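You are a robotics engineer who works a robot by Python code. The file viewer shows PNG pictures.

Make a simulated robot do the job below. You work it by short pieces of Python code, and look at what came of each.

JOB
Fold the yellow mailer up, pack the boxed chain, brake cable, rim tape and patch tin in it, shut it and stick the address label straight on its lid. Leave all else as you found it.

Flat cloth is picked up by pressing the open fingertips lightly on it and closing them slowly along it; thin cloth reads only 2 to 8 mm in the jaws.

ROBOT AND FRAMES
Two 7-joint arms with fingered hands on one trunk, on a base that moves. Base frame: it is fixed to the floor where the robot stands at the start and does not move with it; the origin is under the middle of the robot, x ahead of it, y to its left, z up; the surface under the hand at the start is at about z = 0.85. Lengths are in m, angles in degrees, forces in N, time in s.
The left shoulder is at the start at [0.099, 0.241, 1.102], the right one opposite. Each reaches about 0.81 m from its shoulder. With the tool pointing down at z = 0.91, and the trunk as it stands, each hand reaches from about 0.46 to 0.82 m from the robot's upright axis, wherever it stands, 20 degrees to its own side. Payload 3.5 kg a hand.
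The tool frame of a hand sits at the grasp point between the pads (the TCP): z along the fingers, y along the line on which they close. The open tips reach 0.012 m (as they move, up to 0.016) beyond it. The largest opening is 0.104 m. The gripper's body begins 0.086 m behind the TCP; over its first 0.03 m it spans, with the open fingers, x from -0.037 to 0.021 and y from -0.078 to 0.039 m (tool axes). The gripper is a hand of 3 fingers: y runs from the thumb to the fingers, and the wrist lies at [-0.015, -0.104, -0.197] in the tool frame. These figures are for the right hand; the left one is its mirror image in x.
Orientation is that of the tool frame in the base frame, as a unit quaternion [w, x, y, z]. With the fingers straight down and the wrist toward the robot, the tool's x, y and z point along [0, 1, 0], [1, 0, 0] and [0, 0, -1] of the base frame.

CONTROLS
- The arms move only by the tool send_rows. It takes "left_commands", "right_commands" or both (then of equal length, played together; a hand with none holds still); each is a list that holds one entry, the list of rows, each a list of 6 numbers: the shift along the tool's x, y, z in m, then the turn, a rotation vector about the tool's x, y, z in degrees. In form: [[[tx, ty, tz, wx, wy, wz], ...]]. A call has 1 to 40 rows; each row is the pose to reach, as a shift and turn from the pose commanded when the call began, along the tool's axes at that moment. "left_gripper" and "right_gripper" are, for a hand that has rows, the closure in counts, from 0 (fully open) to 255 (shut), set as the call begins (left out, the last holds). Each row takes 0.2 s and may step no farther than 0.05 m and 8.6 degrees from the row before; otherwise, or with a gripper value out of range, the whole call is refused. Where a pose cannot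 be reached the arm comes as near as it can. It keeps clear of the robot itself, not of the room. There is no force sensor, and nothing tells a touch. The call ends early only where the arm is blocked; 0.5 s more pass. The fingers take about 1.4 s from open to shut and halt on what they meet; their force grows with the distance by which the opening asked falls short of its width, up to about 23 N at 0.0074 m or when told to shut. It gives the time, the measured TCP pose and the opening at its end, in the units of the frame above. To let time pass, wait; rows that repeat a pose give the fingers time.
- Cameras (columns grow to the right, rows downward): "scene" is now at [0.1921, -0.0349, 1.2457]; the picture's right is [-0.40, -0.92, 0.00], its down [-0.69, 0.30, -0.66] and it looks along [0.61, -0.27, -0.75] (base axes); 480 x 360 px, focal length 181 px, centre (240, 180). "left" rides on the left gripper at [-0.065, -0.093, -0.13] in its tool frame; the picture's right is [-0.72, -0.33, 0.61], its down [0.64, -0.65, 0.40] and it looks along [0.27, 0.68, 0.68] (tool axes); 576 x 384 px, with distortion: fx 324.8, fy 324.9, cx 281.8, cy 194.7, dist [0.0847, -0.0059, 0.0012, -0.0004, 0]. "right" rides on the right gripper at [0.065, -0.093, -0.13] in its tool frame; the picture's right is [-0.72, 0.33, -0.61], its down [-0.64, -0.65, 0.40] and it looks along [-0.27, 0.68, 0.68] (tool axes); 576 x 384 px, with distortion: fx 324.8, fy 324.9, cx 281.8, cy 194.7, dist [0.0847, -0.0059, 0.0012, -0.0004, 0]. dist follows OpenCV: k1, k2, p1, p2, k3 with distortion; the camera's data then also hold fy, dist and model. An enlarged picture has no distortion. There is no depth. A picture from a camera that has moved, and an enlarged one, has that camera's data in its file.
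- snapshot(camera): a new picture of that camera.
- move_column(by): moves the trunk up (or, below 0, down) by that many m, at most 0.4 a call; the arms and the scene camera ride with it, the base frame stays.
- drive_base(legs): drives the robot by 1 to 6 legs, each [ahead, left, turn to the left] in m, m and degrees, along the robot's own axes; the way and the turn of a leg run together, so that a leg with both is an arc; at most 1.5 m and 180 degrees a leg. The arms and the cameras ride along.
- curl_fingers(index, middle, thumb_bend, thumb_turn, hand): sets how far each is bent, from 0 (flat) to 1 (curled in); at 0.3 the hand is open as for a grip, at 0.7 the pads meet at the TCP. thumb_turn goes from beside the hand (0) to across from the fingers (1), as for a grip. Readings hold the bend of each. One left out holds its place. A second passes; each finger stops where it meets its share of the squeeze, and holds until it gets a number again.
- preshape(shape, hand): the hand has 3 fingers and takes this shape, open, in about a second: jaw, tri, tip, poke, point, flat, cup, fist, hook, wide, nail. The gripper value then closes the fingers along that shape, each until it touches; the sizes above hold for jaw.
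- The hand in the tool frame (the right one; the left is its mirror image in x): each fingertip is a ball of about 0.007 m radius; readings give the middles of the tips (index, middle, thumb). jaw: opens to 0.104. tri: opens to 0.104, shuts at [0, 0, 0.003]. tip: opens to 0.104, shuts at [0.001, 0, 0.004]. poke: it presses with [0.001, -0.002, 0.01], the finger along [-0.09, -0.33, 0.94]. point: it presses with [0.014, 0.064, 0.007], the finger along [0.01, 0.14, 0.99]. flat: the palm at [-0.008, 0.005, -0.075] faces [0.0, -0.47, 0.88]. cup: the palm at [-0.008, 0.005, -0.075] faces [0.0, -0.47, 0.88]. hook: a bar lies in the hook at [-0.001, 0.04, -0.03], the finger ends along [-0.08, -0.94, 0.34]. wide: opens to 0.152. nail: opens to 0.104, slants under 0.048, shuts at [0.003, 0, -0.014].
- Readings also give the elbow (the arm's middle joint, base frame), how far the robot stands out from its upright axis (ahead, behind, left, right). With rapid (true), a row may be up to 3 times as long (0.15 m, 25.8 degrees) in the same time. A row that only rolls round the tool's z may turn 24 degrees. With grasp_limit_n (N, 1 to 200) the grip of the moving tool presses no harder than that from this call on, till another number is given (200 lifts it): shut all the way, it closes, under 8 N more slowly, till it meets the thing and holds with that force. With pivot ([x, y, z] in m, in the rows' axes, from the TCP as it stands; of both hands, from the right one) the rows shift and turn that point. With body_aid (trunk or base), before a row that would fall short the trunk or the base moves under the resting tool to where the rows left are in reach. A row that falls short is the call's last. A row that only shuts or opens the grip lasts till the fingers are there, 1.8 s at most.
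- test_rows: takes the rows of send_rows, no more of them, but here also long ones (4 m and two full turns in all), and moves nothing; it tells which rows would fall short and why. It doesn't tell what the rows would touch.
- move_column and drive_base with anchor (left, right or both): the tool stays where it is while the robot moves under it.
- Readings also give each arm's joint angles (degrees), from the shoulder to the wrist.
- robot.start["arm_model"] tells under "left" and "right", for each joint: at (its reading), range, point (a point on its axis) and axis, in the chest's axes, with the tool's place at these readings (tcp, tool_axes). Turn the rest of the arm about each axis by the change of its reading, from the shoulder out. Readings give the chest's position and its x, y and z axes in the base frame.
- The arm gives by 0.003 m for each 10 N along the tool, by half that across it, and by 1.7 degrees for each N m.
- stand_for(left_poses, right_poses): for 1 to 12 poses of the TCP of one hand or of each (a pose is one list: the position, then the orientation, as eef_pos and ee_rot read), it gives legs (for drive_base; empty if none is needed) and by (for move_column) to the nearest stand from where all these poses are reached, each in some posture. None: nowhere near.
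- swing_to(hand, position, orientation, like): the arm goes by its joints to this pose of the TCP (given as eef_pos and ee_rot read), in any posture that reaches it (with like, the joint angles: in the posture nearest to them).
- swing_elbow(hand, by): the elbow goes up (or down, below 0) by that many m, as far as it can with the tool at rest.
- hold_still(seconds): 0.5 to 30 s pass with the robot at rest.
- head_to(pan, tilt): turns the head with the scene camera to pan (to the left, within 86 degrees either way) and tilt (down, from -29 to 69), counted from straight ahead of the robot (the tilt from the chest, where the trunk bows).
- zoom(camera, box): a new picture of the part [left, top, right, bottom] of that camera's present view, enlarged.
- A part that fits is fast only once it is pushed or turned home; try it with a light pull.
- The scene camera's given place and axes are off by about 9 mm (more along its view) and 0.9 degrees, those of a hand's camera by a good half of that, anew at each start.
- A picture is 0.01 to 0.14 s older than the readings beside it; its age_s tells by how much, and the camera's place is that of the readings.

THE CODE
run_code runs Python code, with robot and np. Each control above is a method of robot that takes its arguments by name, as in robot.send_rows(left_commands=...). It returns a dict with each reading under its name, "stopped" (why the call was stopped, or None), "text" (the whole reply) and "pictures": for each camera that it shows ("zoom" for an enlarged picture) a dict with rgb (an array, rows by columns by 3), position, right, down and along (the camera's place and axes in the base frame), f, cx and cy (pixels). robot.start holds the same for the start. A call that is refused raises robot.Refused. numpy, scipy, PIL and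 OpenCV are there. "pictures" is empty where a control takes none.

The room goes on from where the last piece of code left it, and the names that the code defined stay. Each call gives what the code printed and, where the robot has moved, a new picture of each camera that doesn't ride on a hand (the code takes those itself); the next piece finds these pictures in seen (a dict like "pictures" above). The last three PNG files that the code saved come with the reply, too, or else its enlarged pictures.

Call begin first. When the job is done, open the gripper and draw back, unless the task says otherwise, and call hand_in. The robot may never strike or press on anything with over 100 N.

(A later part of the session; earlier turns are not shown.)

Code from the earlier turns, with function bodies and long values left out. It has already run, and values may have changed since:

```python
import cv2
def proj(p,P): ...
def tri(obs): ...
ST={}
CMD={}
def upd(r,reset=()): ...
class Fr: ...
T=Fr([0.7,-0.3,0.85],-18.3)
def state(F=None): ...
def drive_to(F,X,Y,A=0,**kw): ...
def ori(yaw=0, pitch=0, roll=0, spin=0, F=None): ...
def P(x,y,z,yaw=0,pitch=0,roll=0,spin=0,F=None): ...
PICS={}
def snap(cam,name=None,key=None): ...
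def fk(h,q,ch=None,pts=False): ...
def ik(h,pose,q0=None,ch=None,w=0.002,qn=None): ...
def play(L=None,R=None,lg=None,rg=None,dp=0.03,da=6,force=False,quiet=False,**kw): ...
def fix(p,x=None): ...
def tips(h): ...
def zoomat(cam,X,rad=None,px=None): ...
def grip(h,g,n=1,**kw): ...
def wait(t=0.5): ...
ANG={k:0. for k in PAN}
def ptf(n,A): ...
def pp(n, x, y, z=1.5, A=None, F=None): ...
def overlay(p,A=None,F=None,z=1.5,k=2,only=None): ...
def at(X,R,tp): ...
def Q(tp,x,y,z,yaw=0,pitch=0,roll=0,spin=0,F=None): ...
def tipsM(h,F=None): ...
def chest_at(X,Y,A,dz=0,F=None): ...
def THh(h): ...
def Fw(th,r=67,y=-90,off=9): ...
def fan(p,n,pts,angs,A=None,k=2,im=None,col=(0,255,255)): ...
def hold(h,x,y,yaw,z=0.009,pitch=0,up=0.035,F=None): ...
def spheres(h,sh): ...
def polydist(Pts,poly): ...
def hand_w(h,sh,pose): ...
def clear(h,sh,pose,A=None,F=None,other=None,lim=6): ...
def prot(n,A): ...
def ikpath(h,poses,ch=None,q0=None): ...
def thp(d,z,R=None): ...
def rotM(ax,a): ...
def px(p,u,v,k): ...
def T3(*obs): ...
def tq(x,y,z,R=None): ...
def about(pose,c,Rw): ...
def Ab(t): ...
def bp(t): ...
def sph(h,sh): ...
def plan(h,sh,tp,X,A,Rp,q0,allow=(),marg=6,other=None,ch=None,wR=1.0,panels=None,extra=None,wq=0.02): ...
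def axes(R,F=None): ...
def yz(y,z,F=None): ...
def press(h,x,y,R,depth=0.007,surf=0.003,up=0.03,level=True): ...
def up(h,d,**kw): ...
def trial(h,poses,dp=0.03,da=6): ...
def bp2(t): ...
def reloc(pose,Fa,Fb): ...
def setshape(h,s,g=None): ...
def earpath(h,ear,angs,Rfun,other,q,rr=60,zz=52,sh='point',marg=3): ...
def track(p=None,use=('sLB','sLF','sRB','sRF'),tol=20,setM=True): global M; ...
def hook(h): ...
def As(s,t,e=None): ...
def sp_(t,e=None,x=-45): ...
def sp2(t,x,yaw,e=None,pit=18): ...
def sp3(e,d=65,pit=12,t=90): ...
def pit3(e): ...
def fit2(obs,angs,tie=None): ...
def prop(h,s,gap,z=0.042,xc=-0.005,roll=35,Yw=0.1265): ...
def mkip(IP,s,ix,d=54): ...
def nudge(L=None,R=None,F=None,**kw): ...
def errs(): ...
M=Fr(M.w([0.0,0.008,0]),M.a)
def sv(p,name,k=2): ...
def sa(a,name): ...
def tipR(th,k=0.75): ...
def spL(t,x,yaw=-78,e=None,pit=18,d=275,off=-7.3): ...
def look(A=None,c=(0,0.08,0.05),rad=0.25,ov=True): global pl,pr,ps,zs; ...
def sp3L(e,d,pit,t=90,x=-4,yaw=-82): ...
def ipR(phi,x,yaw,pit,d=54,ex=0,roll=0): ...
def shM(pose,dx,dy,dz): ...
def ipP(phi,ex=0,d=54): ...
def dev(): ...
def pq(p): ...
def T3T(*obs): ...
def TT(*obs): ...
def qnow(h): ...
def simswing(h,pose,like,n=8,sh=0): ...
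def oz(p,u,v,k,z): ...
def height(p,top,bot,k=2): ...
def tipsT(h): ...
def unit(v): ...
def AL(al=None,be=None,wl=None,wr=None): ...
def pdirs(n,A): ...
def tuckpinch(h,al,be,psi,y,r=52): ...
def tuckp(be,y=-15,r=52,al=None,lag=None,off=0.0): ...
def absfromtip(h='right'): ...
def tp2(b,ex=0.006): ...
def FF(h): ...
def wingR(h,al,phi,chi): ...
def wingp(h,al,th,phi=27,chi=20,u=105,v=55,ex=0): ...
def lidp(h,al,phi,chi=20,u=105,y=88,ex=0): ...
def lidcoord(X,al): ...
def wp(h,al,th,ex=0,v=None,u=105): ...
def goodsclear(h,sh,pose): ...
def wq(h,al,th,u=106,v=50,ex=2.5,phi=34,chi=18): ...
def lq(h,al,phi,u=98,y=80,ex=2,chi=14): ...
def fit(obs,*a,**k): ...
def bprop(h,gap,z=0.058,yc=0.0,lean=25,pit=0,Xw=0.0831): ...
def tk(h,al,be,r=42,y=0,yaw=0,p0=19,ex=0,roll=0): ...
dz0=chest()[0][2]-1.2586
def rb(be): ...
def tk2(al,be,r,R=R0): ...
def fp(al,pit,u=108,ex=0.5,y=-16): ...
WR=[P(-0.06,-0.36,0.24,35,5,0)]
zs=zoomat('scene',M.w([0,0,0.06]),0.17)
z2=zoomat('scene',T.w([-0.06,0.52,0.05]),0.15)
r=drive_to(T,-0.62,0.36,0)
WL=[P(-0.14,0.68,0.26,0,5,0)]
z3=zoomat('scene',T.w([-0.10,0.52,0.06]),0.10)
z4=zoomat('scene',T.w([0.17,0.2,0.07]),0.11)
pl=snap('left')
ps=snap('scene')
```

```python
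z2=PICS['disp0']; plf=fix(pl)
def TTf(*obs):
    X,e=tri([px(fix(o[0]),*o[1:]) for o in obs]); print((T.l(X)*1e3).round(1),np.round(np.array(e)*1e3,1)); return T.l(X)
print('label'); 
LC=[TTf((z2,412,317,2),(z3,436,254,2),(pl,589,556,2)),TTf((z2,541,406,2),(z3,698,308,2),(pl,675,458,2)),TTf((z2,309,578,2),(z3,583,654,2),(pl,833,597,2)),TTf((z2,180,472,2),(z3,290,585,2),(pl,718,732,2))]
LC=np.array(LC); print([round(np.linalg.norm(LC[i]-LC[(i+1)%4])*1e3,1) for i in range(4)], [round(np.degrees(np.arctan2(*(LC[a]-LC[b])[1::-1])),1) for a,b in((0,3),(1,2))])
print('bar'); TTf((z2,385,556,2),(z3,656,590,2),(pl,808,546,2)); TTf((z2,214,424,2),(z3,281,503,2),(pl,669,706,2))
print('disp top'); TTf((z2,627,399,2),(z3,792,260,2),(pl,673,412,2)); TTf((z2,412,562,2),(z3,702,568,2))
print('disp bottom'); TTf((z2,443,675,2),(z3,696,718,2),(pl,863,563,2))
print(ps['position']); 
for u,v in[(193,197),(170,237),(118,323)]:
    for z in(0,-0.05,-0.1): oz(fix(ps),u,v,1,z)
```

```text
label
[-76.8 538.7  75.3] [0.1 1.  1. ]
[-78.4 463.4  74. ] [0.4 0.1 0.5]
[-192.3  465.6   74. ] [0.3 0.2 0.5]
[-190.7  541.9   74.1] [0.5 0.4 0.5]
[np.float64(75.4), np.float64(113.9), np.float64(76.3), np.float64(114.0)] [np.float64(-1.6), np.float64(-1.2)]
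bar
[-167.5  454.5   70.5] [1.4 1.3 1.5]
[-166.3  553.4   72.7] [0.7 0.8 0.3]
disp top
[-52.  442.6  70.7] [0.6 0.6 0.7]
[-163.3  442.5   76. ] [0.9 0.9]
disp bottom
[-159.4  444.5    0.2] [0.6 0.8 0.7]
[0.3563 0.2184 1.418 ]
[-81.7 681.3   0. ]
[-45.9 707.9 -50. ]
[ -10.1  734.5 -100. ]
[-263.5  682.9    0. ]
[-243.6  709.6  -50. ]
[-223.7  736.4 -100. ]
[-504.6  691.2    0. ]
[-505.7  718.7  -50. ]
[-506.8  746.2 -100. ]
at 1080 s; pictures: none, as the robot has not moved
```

```python
Lf=Fr(T.w([(LC[2][0]+LC[3][0])/2,(LC[2][1]+LC[3][1])/2,0]),T.a-1.4)   # origin: middle of label's near edge
PIN=np.array([0,-0.0005,0.0035])
def lp(dx,dz=0,pit=82,dy=0): return at(Lf.w([0.012+dx,dy,0.074+dz]),ori(0,pit,0,F=Lf),PIN)
for X,Y,A_,dz in[(-0.75,0.33,0,dz0),(-0.80,0.33,0,dz0),(-0.80,0.33,0,dz0-0.08),(-0.85,0.33,0,dz0-0.05),(-0.8,0.28,0,dz0-0.05)]:
    ch=chest_at(X,Y,A_,dz); print('stand',X,Y,A_,round(dz,2))
    for p in[lp(-0.06),lp(0),lp(-0.05,0.08,70)]:
        q,ep,er,mg=ik('left',p,np.array([10,10,-10,80,0,0,0.]),ch); print('   ',round(ep*1e3),round(mg),q.round().tolist(),T.l(fk('left',q,ch,pts=True)[2][3]).round(2).tolist())
print(clear('left',170,lp(0),lim=60))
```

```text
stand -0.75 0.33 0 -0.02
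    0 46 [5.0, 23.0, -38.0, 89.0, 54.0, 55.0, -41.0] [-0.67, 0.67, 0.1]
    0 44 [17.0, 21.0, -42.0, 77.0, 58.0, 56.0, -38.0] [-0.61, 0.66, 0.11]
    0 27 [1.0, 23.0, -28.0, 117.0, 93.0, 33.0, -83.0] [-0.69, 0.68, 0.1]
stand -0.8 0.33 0 -0.02
    0 44 [15.0, 21.0, -41.0, 79.0, 57.0, 55.0, -39.0] [-0.67, 0.66, 0.1]
    0 41 [27.0, 18.0, -47.0, 65.0, 61.0, 57.0, -34.0] [-0.61, 0.64, 0.12]
    0 36 [10.0, 21.0, -28.0, 108.0, 95.0, 31.0, -82.0] [-0.69, 0.67, 0.1]
stand -0.8 0.33 0 -0.1
    0 41 [10.0, 22.0, -31.0, 103.0, 64.0, 41.0, -54.0] [-0.69, 0.67, 0.02]
    0 45 [23.0, 22.0, -36.0, 91.0, 68.0, 43.0, -52.0] [-0.63, 0.67, 0.03]
    0 19 [18.0, 28.0, -30.0, 125.0, -58.0, -40.0, 73.0] [-0.65, 0.7, 0.04]
stand -0.85 0.33 0 -0.07
    0 46 [23.0, 23.0, -41.0, 85.0, 66.0, 49.0, -46.0] [-0.68, 0.67, 0.06]
    0 43 [35.0, 20.0, -47.0, 69.0, 68.0, 51.0, -40.0] [-0.63, 0.65, 0.08]
    0 35 [23.0, 24.0, -32.0, 109.0, -66.0, -35.0, 85.0] [-0.68, 0.68, 0.07]
stand -0.8 0.28 0 -0.07
    0 48 [8.0, 26.0, -28.0, 96.0, 57.0, 44.0, -39.0] [-0.7, 0.64, 0.06]
    0 48 [21.0, 25.0, -33.0, 83.0, 60.0, 45.0, -37.0] [-0.64, 0.63, 0.07]
    0 24 [8.0, 25.0, -17.0, 120.0, -64.0, -25.0, 81.0] [-0.7, 0.64, 0.06]
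[(38.4, 'thumb1', 'table')]
at 1080 s; pictures: none, as the robot has not moved
```

```python
r=drive_to(T,-0.79,0.28,0); print(r['stopped'])
upd(robot.move_column(by=-0.03),('left','right'))
upd(robot.head_to(pan=20,tilt=42))
state()
WL=[lp(-0.12,0.12,45),lp(-0.10,0.05,75),lp(-0.07,0,82)]
PP=trial('left',WL); print([c for c in (clear('left',120,p,lim=25) for p in PP) if c])
WR=[P(-0.2,0.15,0.2,55,15,0),P(-0.18,0.30,0.12,75,25,0)]
PP=trial('right',WR); print([c for c in (clear('right',0,p,lim=25) for p in PP) if c])
```

```text
None
t 1083.5 base [-0.7961  0.2807] 0.3 chest [-0.7586  0.2795  0.3899]
left [-0.3653  0.4088  0.2081] y [ 0.96 -0.28  0.09] z [ 0.09 -0.02 -1.  ] gap 0.054 jaw q [54.5, 35.3, -42.4, 136.9, 39.4, -103.6, 49.5] elb [-0.53  0.68  0.23]
right [-0.3124 -0.0849  0.2114] y [0.78 0.62 0.09] z [ 0.07  0.05 -1.  ] gap 0.1021 jaw q [37.6, 69.9, -16.3, 105.0, 89.3, -69.9, -17.5] elb [-0.66 -0.24  0.31]
12 every row is in reach
[]
10 every row is in reach
[]
at 1083 s; pictures: scene
```

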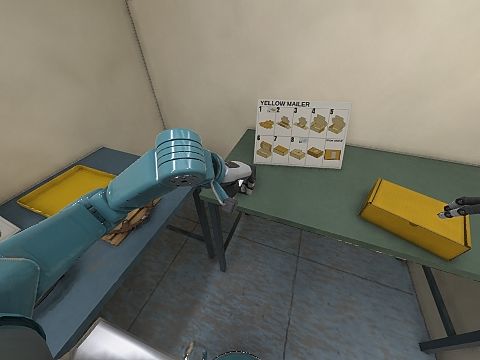

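```python
play(L=WL[:1]); state()
play(L=WL[1:2]); state()
play(R=WR)
ps=snap('scene'); pr=snap('right'); sv(ps,'a.png',2); sv(pr,'b.png',2)
```

```text
t 1085.5 base [-0.7961  0.2808] 0.3 chest [-0.7587  0.2796  0.3899]
left [-0.2997  0.506   0.1959] y [ 0.71 -0.02  0.71] z [ 0.71 -0.02 -0.71] gap 0.054 jaw q [20.5, 53.3, -36.7, 138.6, -19.1, -62.5, 68.0] elb [-0.67  0.75  0.21]
right [-0.3126 -0.0848  0.2114] y [0.78 0.62 0.09] z [ 0.07  0.05 -1.  ] gap 0.1021 jaw q [37.6, 69.9, -16.3, 104.9, 89.3, -69.8, -17.6] elb [-0.66 -0.24  0.31]
left err(T) mm [ 4.   0.7 -1.1] deg 0.2
t 1087.0 base [-0.7961  0.2808] 0.3 chest [-0.7588  0.2796  0.3898]
left [-0.2787  0.5067  0.1243] y [ 0.26 -0.01  0.97] z [ 0.97 -0.02 -0.26] gap 0.0546 jaw q [7.0, 38.1, -39.0, 105.7, -99.4, -48.9, 124.1] elb [-0.71  0.69  0.14]
right [-0.3126 -0.085   0.2115] y [0.78 0.62 0.09] z [ 0.07  0.05 -1.  ] gap 0.1021 jaw q [37.6, 70.0, -16.3, 105.0, 89.3, -69.9, -17.5] elb [-0.66 -0.24  0.31]
right err(T) mm [-2.1  0.9 -2.7] deg 0.4
at 1090 s; pictures: scene, a.png, b.png
```

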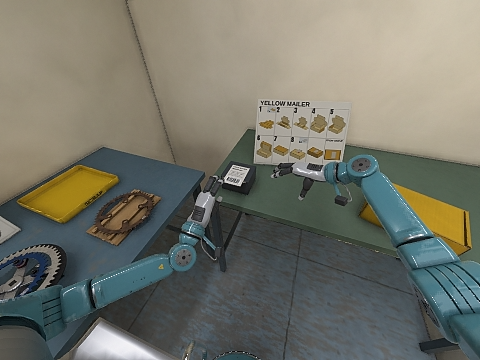

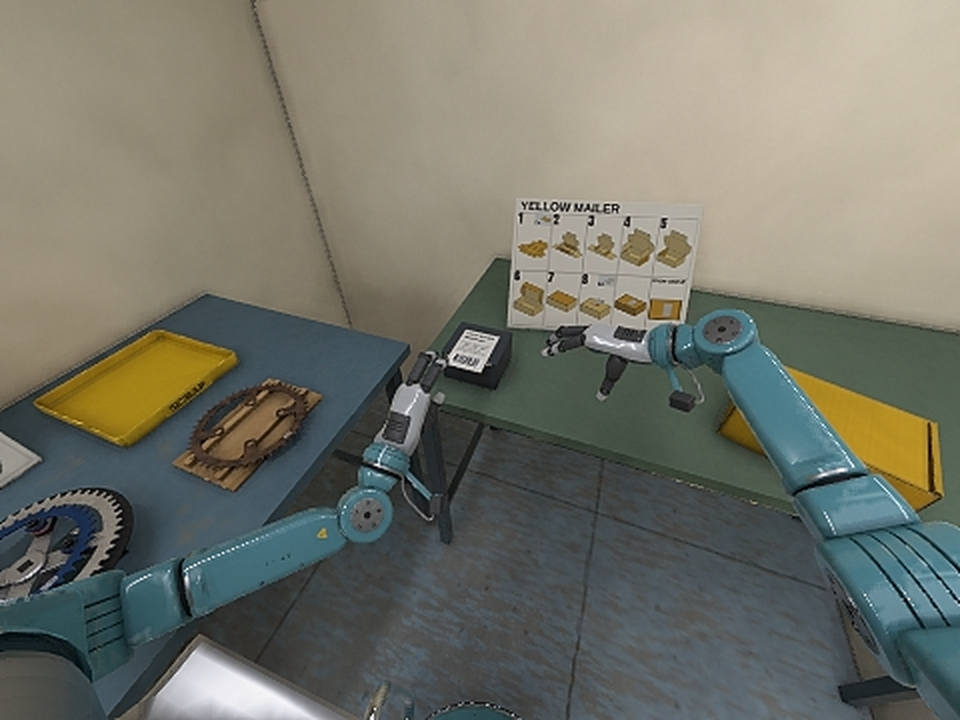

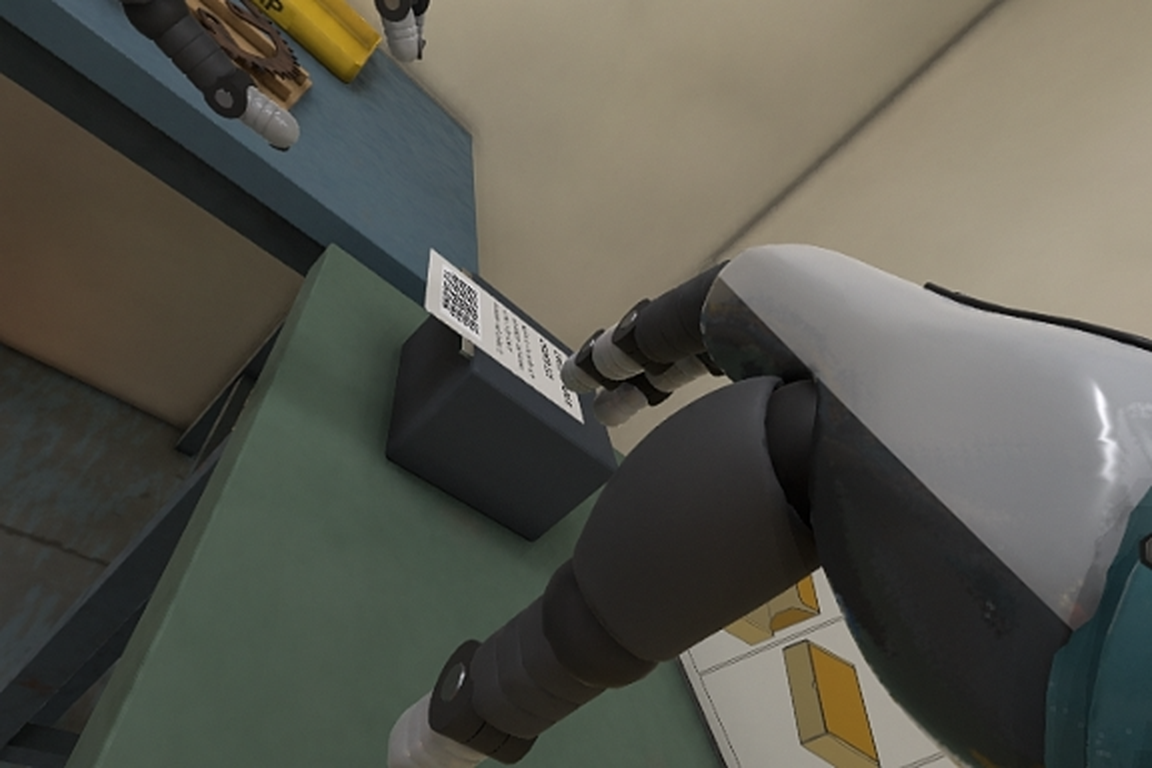

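```python
TTf((ps,410,345,2),(PICS['disps'],193,197,1)); TTf((ps,207,294,2),(pr,472,136,2))
play(L=[lp(-0.07,0,82),lp(-0.042,0,82)],lg=165,dp=0.015); wait(0.5); state(); print(tipsT('left'))
zs=zoomat('scene',Lf.w([0.03,0,0.074]),0.085); zr=zoomat('right',Lf.w([0.01,0,0.074]),0.07); pl=snap('left')
def mark(p,Xs,k=2):
    p=fix(p); im=cv2.resize(np.asarray(p['rgb']).astype(np.uint8),None,fx=k,fy=k,interpolation=cv2.INTER_CUBIC)
    for X in Xs:
        u,v=(proj(p,X)[0]+0.5)*k-0.5
        if abs(u)<5000 and abs(v)<5000: cv2.drawMarker(im,(int(round(u)),int(round(v))),(255,0,255),cv2.MARKER_CROSS,9,1)
    return im
XS=[T.w(c) for c in LC]+list(tips('left'))
sa(mark(zs,XS),'a.png'); sa(mark(zr,XS),'b.png'); sa(mark(pl,XS),'c.png')
```

```text
[-75.8 687.   -8.7] [1.1 1.1]
[ -68.6 1338.9   -1. ] [0.2 0.2]
left err(T) mm [ 2.9  2.1 -0.3] deg 0.4
t 1092.7 base [-0.7961  0.2807] 0.3 chest [-0.7586  0.2795  0.3898]
left [-0.2242  0.5064  0.0745] y [ 0.14 -0.    0.99] z [ 0.99 -0.02 -0.14] gap 0.0365 jaw q [20.7, 28.6, -47.3, 75.1, -115.4, -59.6, 146.2] elb [-0.65  0.65  0.12]
right [-0.1821  0.3007  0.1172] y [0.24 0.88 0.41] z [ 0.11  0.4  -0.91] gap 0.1021 jaw q [61.9, 6.1, -37.1, 51.3, 84.8, -61.0, -61.4] elb [-0.47  0.03  0.24]
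[[-216.8  500.6   98.9]
 [-216.5  516.9   98.9]
 [-225.2  505.9   48.1]]
at 1093 s; pictures: scene, a.png, b.png, c.png
```

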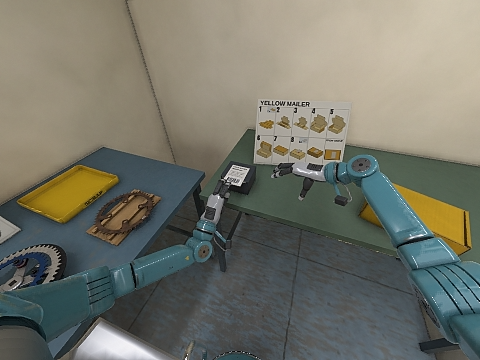

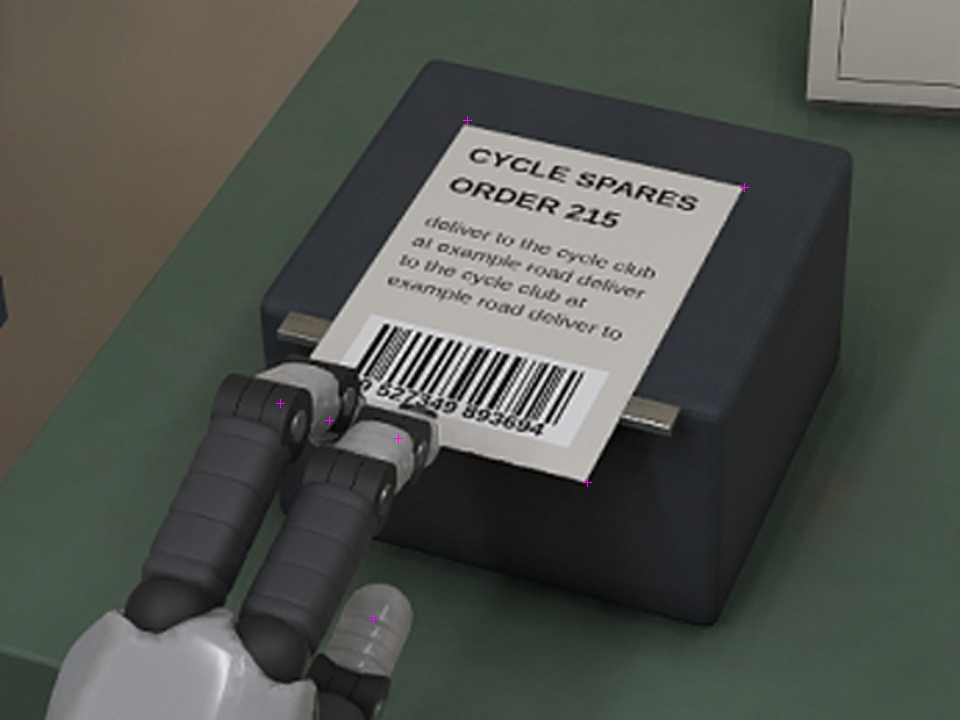

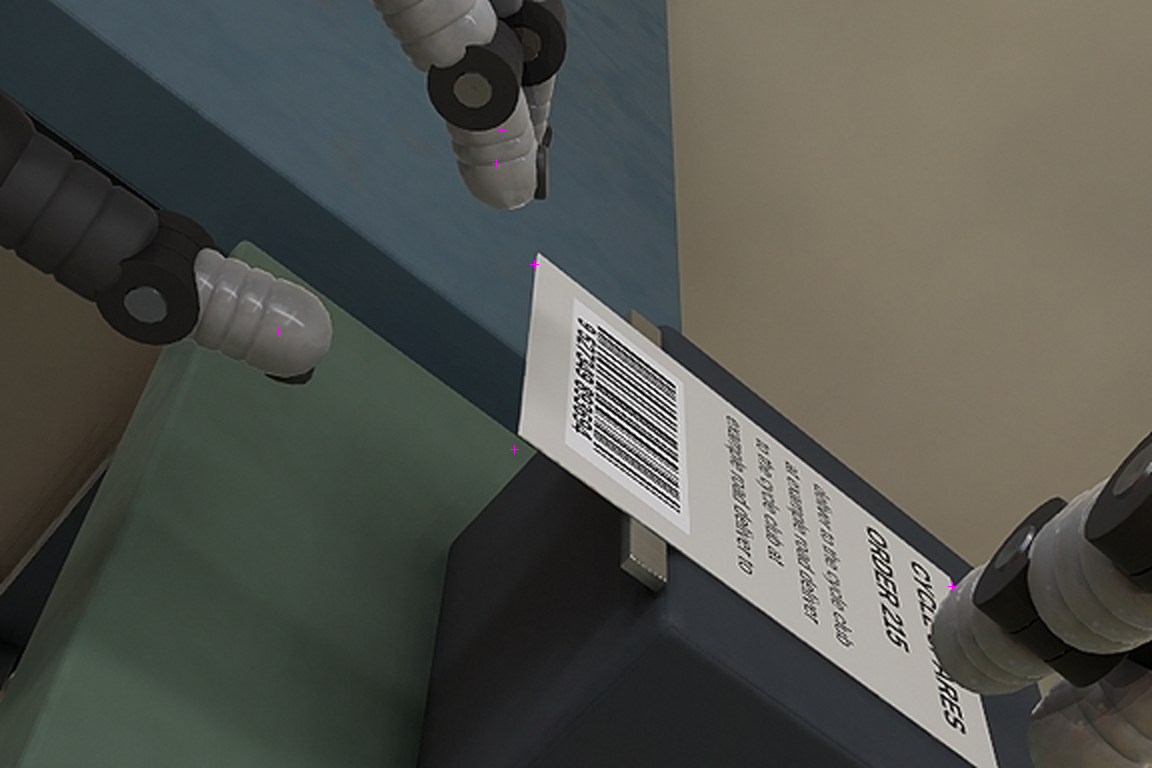

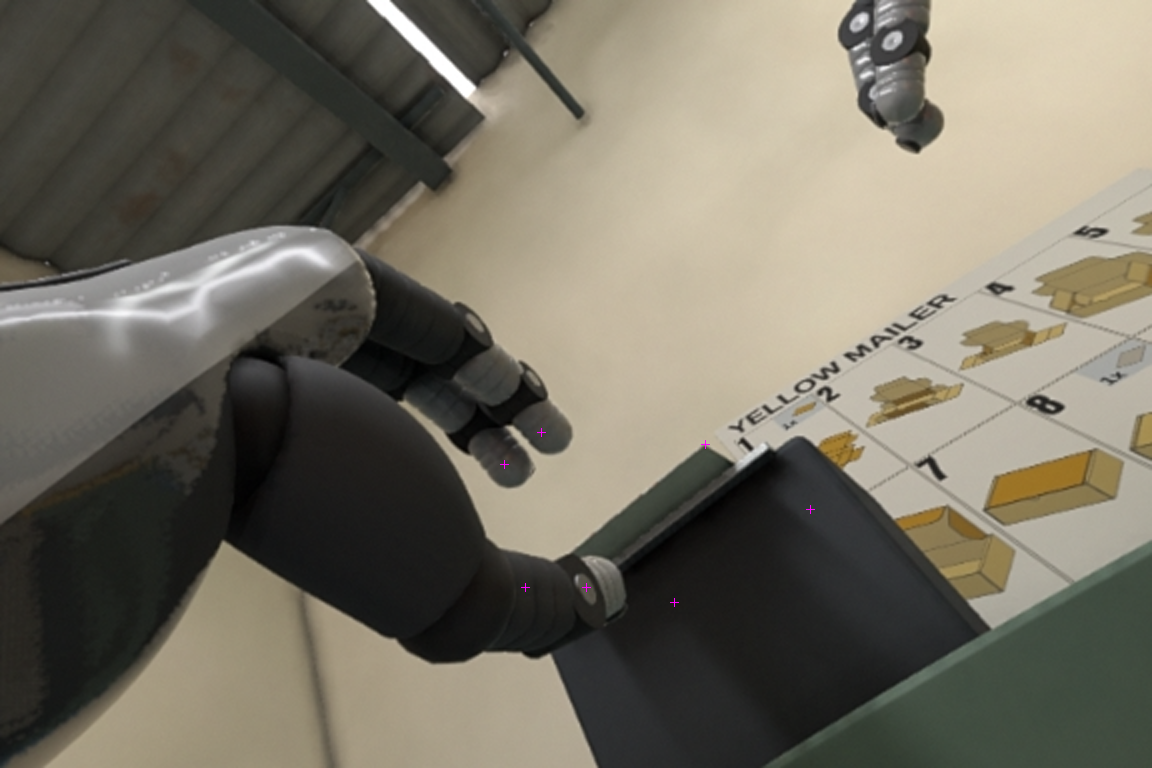

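```python
play(L=[lp(-0.001,0,82,dy=-0.002)],dp=0.008,lg=185); wait(0.5); print((Lf.l(tips('left'))*1e3).round(1))
zs=zoomat('scene',Lf.w([0.03,0,0.074]),0.085); zr=zoomat('right',Lf.w([0.01,0,0.074]),0.07); pl=snap('left')
XS=[T.w(c) for c in LC]+list(tips('left'))
sa(mark(zs,XS),'a.png'); sa(mark(zr,XS),'b.png'); sa(mark(pl,XS),'c.png')
```

```text
[[16.2 -6.  92.5]
 [16.1  9.6 94.1]
 [ 8.7 -0.6 51. ]]
at 1095 s; pictures: scene, a.png, b.png, c.png
```

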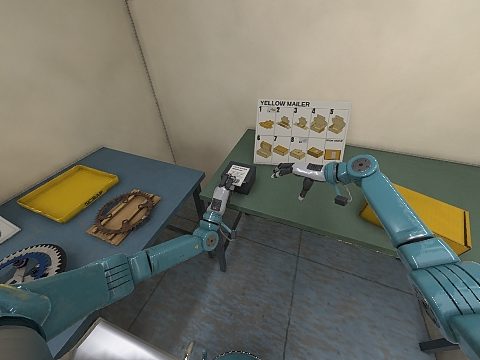

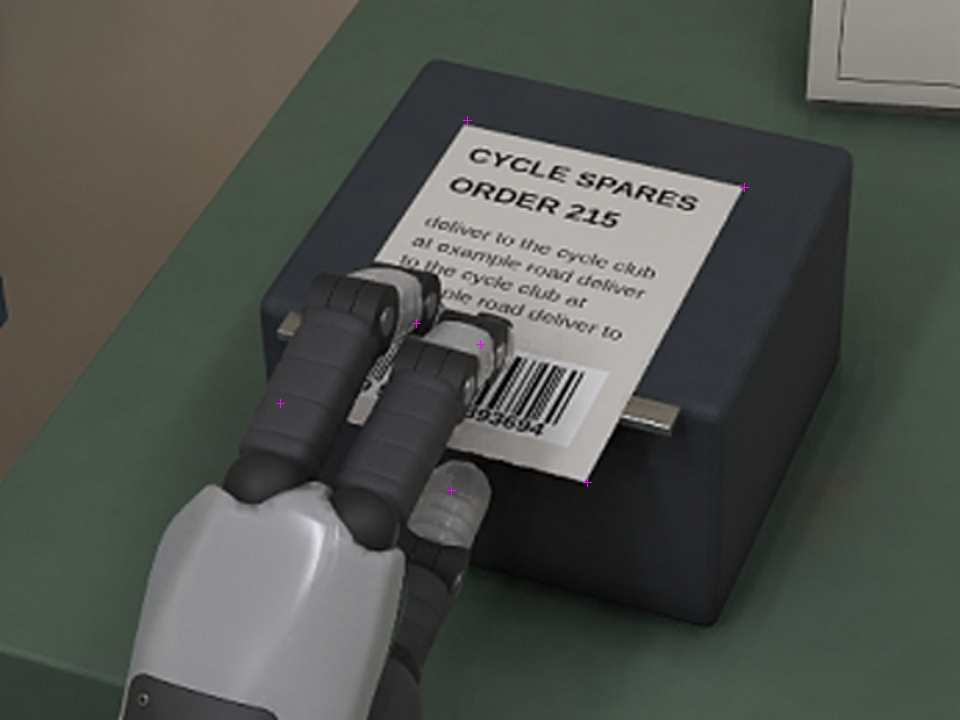

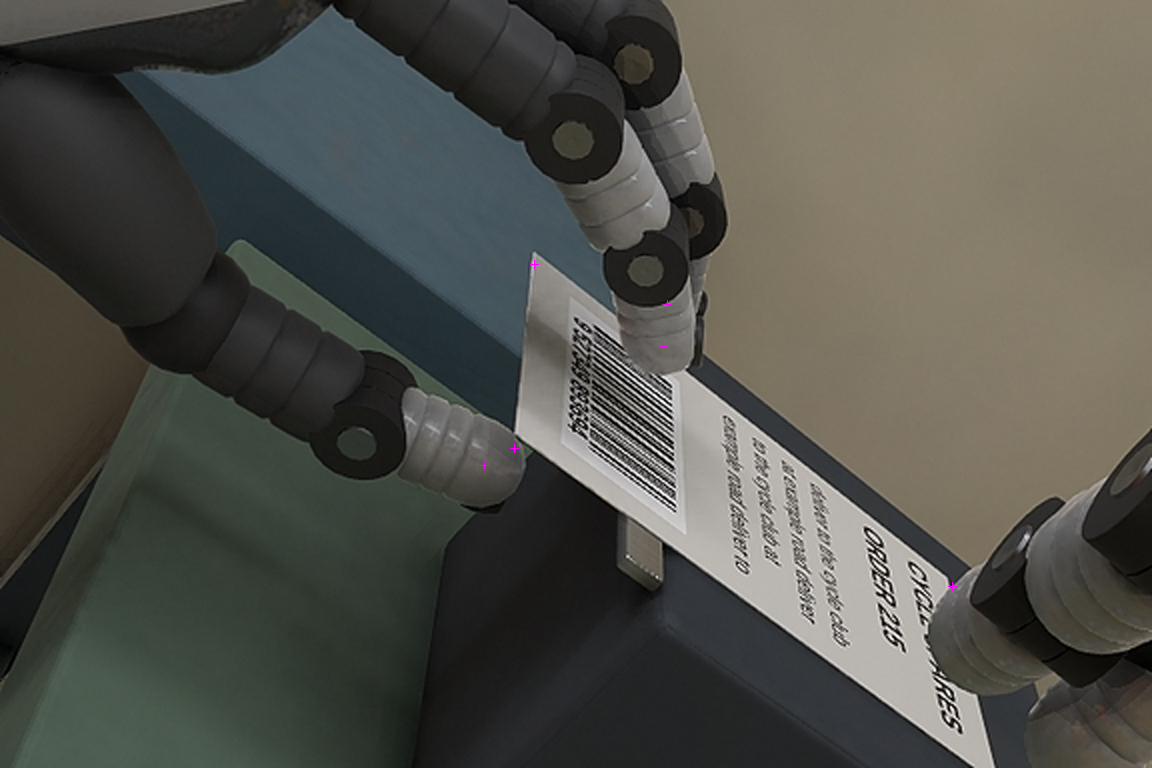

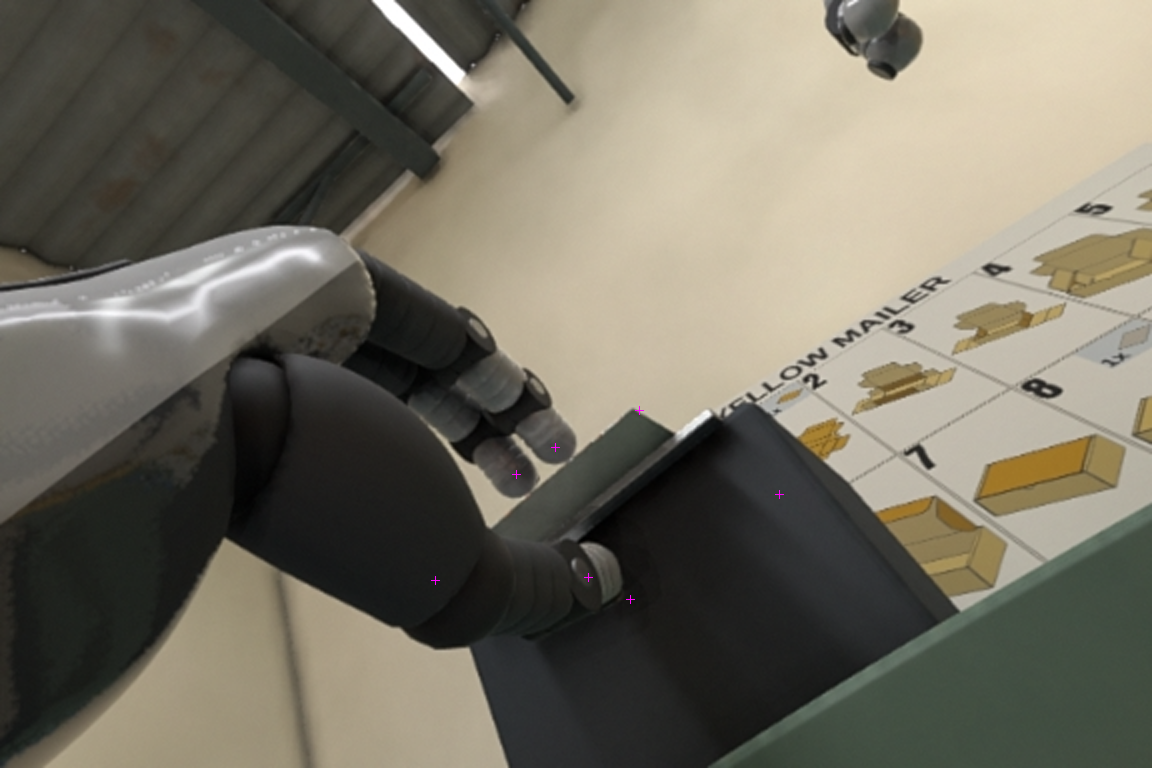

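```python
play(L=[lp(0.0,0.002,82,dy=-0.002)],dp=0.002,lg=225); wait(0.5); print((Lf.l(tips('left'))*1e3).round(1))
grip('left',255,4); wait(0.5); print((Lf.l(tips('left'))*1e3).round(1),ST['left_fingertips']); state()
zs=zoomat('scene',Lf.w([0.03,0,0.074]),0.085); zr=zoomat('right',Lf.w([0.03,0,0.074]),0.07); pl=snap('left')
XS=[T.w(c) for c in LC]+list(tips('left'))
sa(mark(zs,XS),'a.png'); sa(mark(zr,XS),'b.png'); sa(mark(pl,XS),'c.png')
```

```text
[[14.1 -6.3 88.9]
 [14.6 10.8 88.8]
 [ 9.4 -0.5 62.8]]
[[11.9 -4.3 79.9]
 [13.   9.9 80.8]
 [10.6 -0.5 71.2]] [[-0.003, 0.0037, 0.0027], [0.0112, 0.0048, 0.0037], [0.0008, -0.0051, 0.0026]]
t 1098.7 base [-0.7961  0.2807] 0.3 chest [-0.7586  0.2794  0.3897]
left [-0.1829  0.5023  0.0766] y [ 0.13 -0.    0.99] z [ 0.99 -0.02 -0.13] gap 0.0003 jaw q [28.0, 24.4, -48.9, 64.7, -116.3, -58.9, 150.5] elb [-0.62  0.62  0.13]
right [-0.1822  0.3005  0.1172] y [0.23 0.88 0.42] z [ 0.11  0.4  -0.91] gap 0.1021 jaw q [61.9, 6.1, -37.1, 51.3, 84.8, -61.0, -61.4] elb [-0.47  0.03  0.24]
at 1099 s; pictures: scene, a.png, b.png, c.png
```

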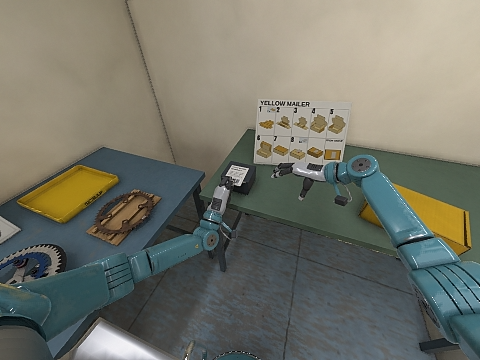

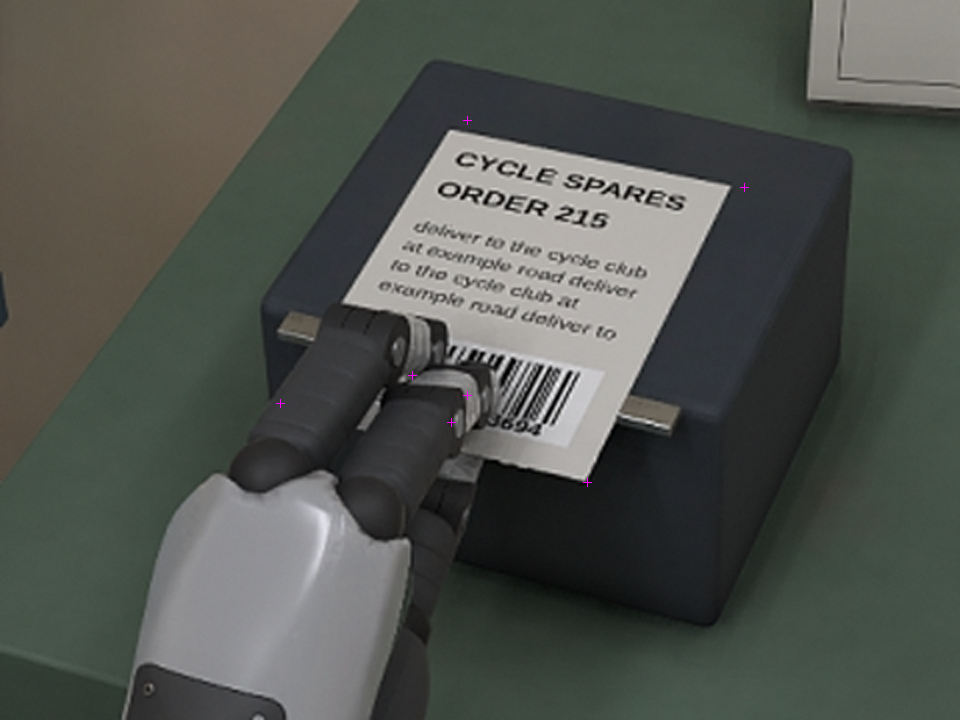

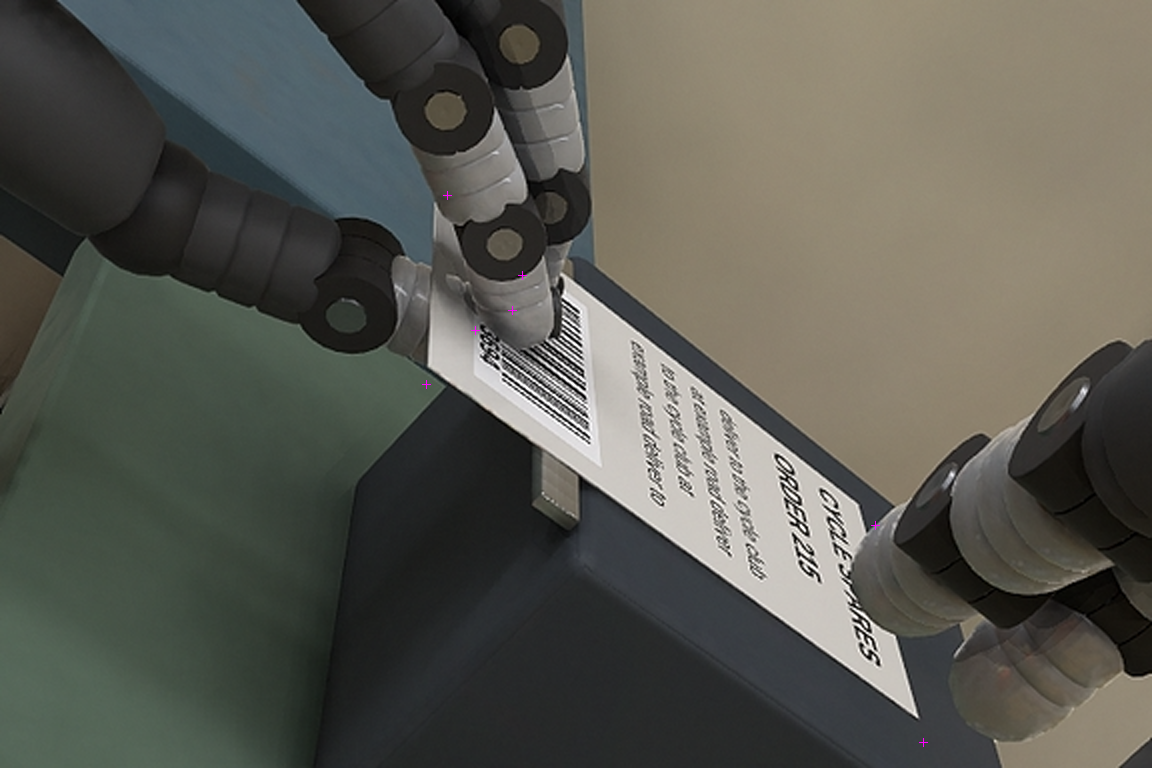

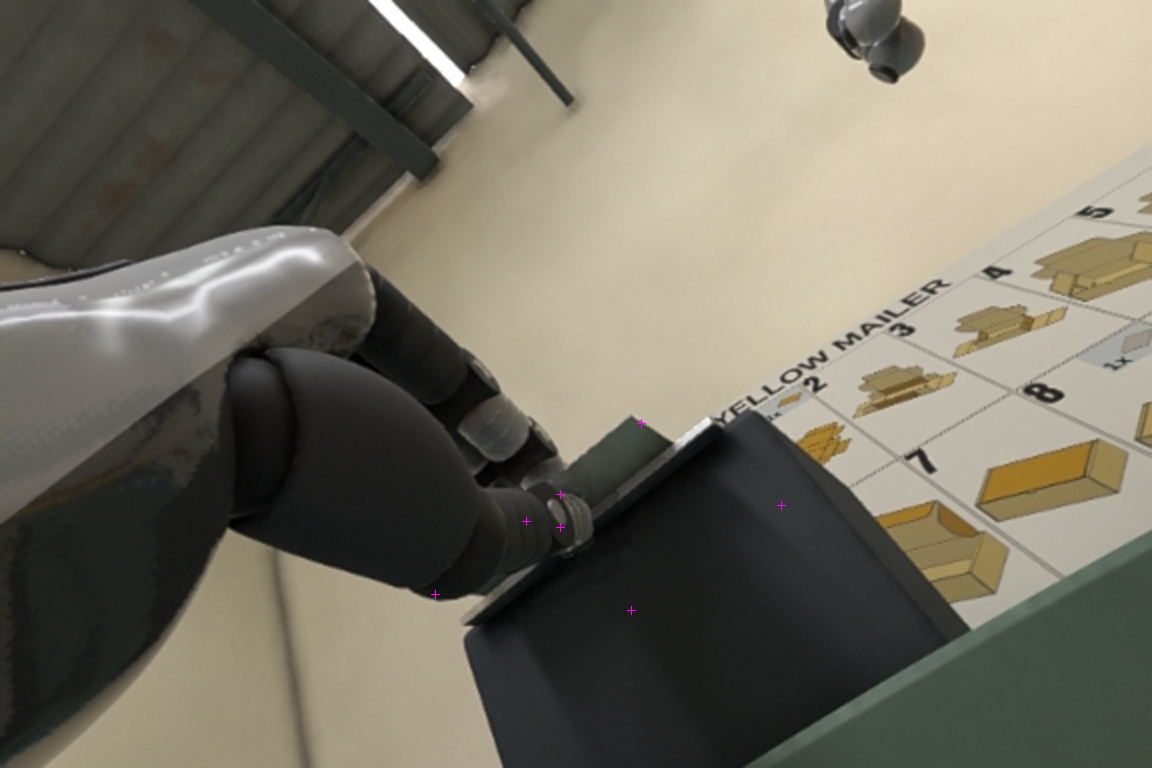

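```python
play(L=[lp(-0.006,0.008,82,dy=-0.002),lp(-0.015,0.025,82,dy=-0.002)],dp=0.003); wait(0.5); print((Lf.l(tips('left'))*1e3).round(1))
zs=zoomat('scene',Lf.w([0.03,0,0.09]),0.085); zr=zoomat('right',Lf.w([0.03,0,0.085]),0.07); pl=snap('left')
XS=list(tips('left'))
sa(mark(zs,XS),'a.png'); sa(mark(zr,XS),'b.png'); sa(mark(pl,XS),'c.png')
```

```text
left err(T) mm [ 0.6  1.5 -2.7] deg 0.3
[[ -2.5  -2.9 101.7]
 [ -2.4  10.4 100.7]
 [ -4.5  -0.5  92.3]]
at 1102 s; pictures: scene, a.png, b.png, c.png
```

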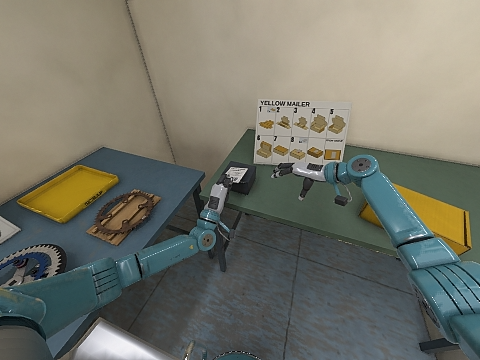

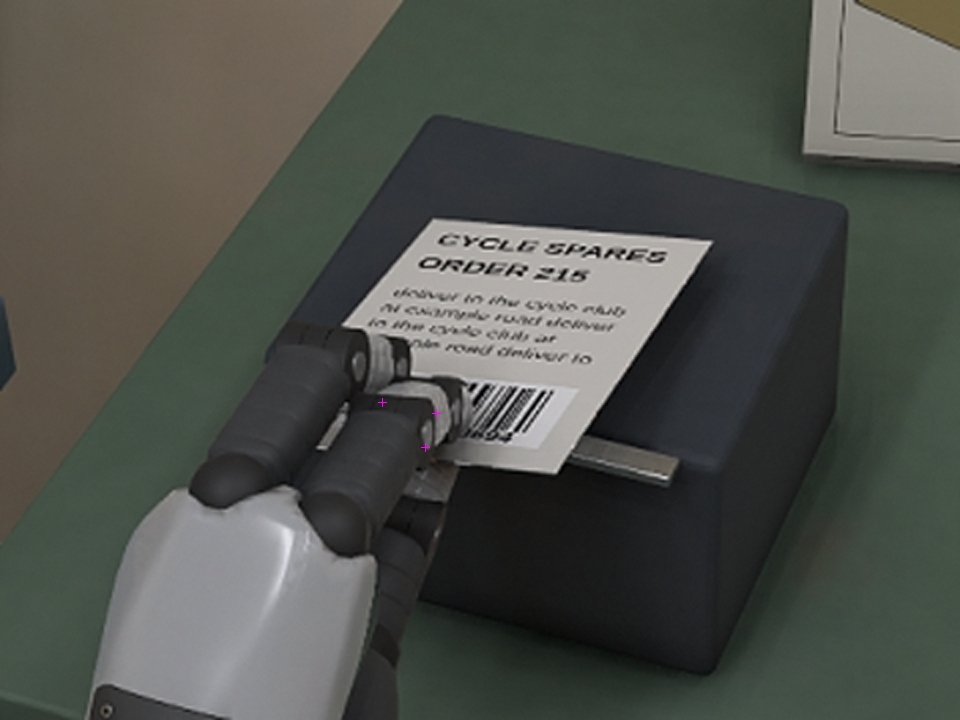

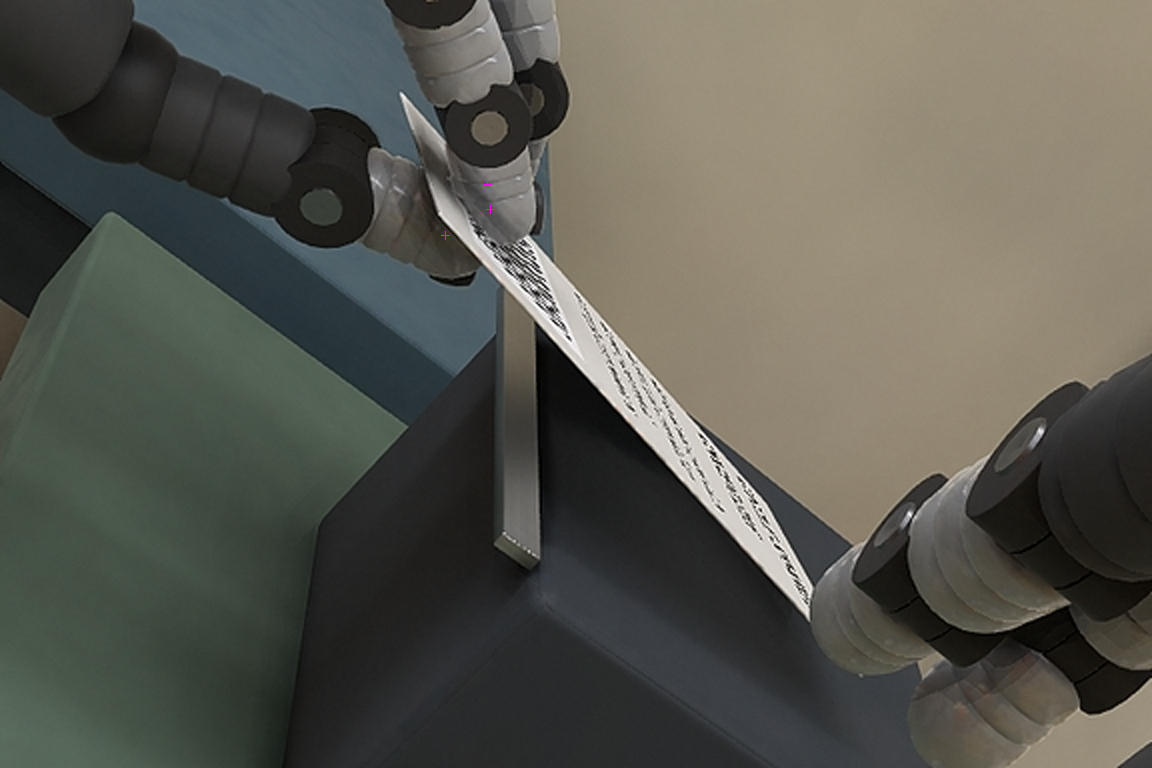

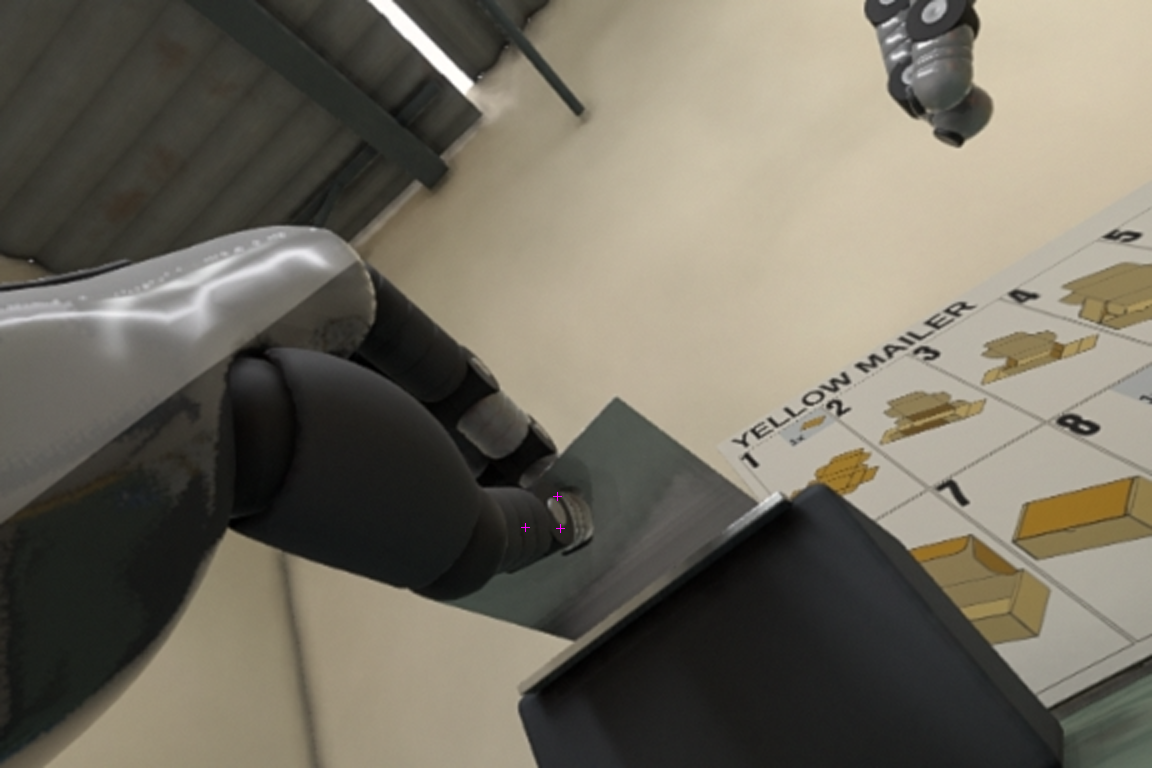

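```python
play(L=[lp(-0.015,0.06,82,dy=-0.002)],dp=0.005,quiet=True); play(R=[shM(CMD['right'],-0.03,0,0.07)]); wait(1.0); print((Lf.l(tips('left'))*1e3).round(1),ST['left_fingertips'])
zs=zoomat('scene',Lf.w([0.04,0,0.125]),0.085); zr=zoomat('right',Lf.w([0.04,0,0.125]),0.07); pl=snap('left')
XS=list(tips('left'))
sa(mark(zs,XS),'a.png'); sa(mark(zr,XS),'b.png'); sa(mark(pl,XS),'c.png')
```

```text
[[ -1.7  -6.7 137. ]
 [ -0.9  10.1 137.2]
 [ -3.8  -0.8 128.2]] [[-0.0051, 0.0049, 0.003], [0.0117, 0.0053, 0.0038], [0.0008, -0.0041, 0.0021]]
at 1106 s; pictures: scene, a.png, b.png, c.png
```

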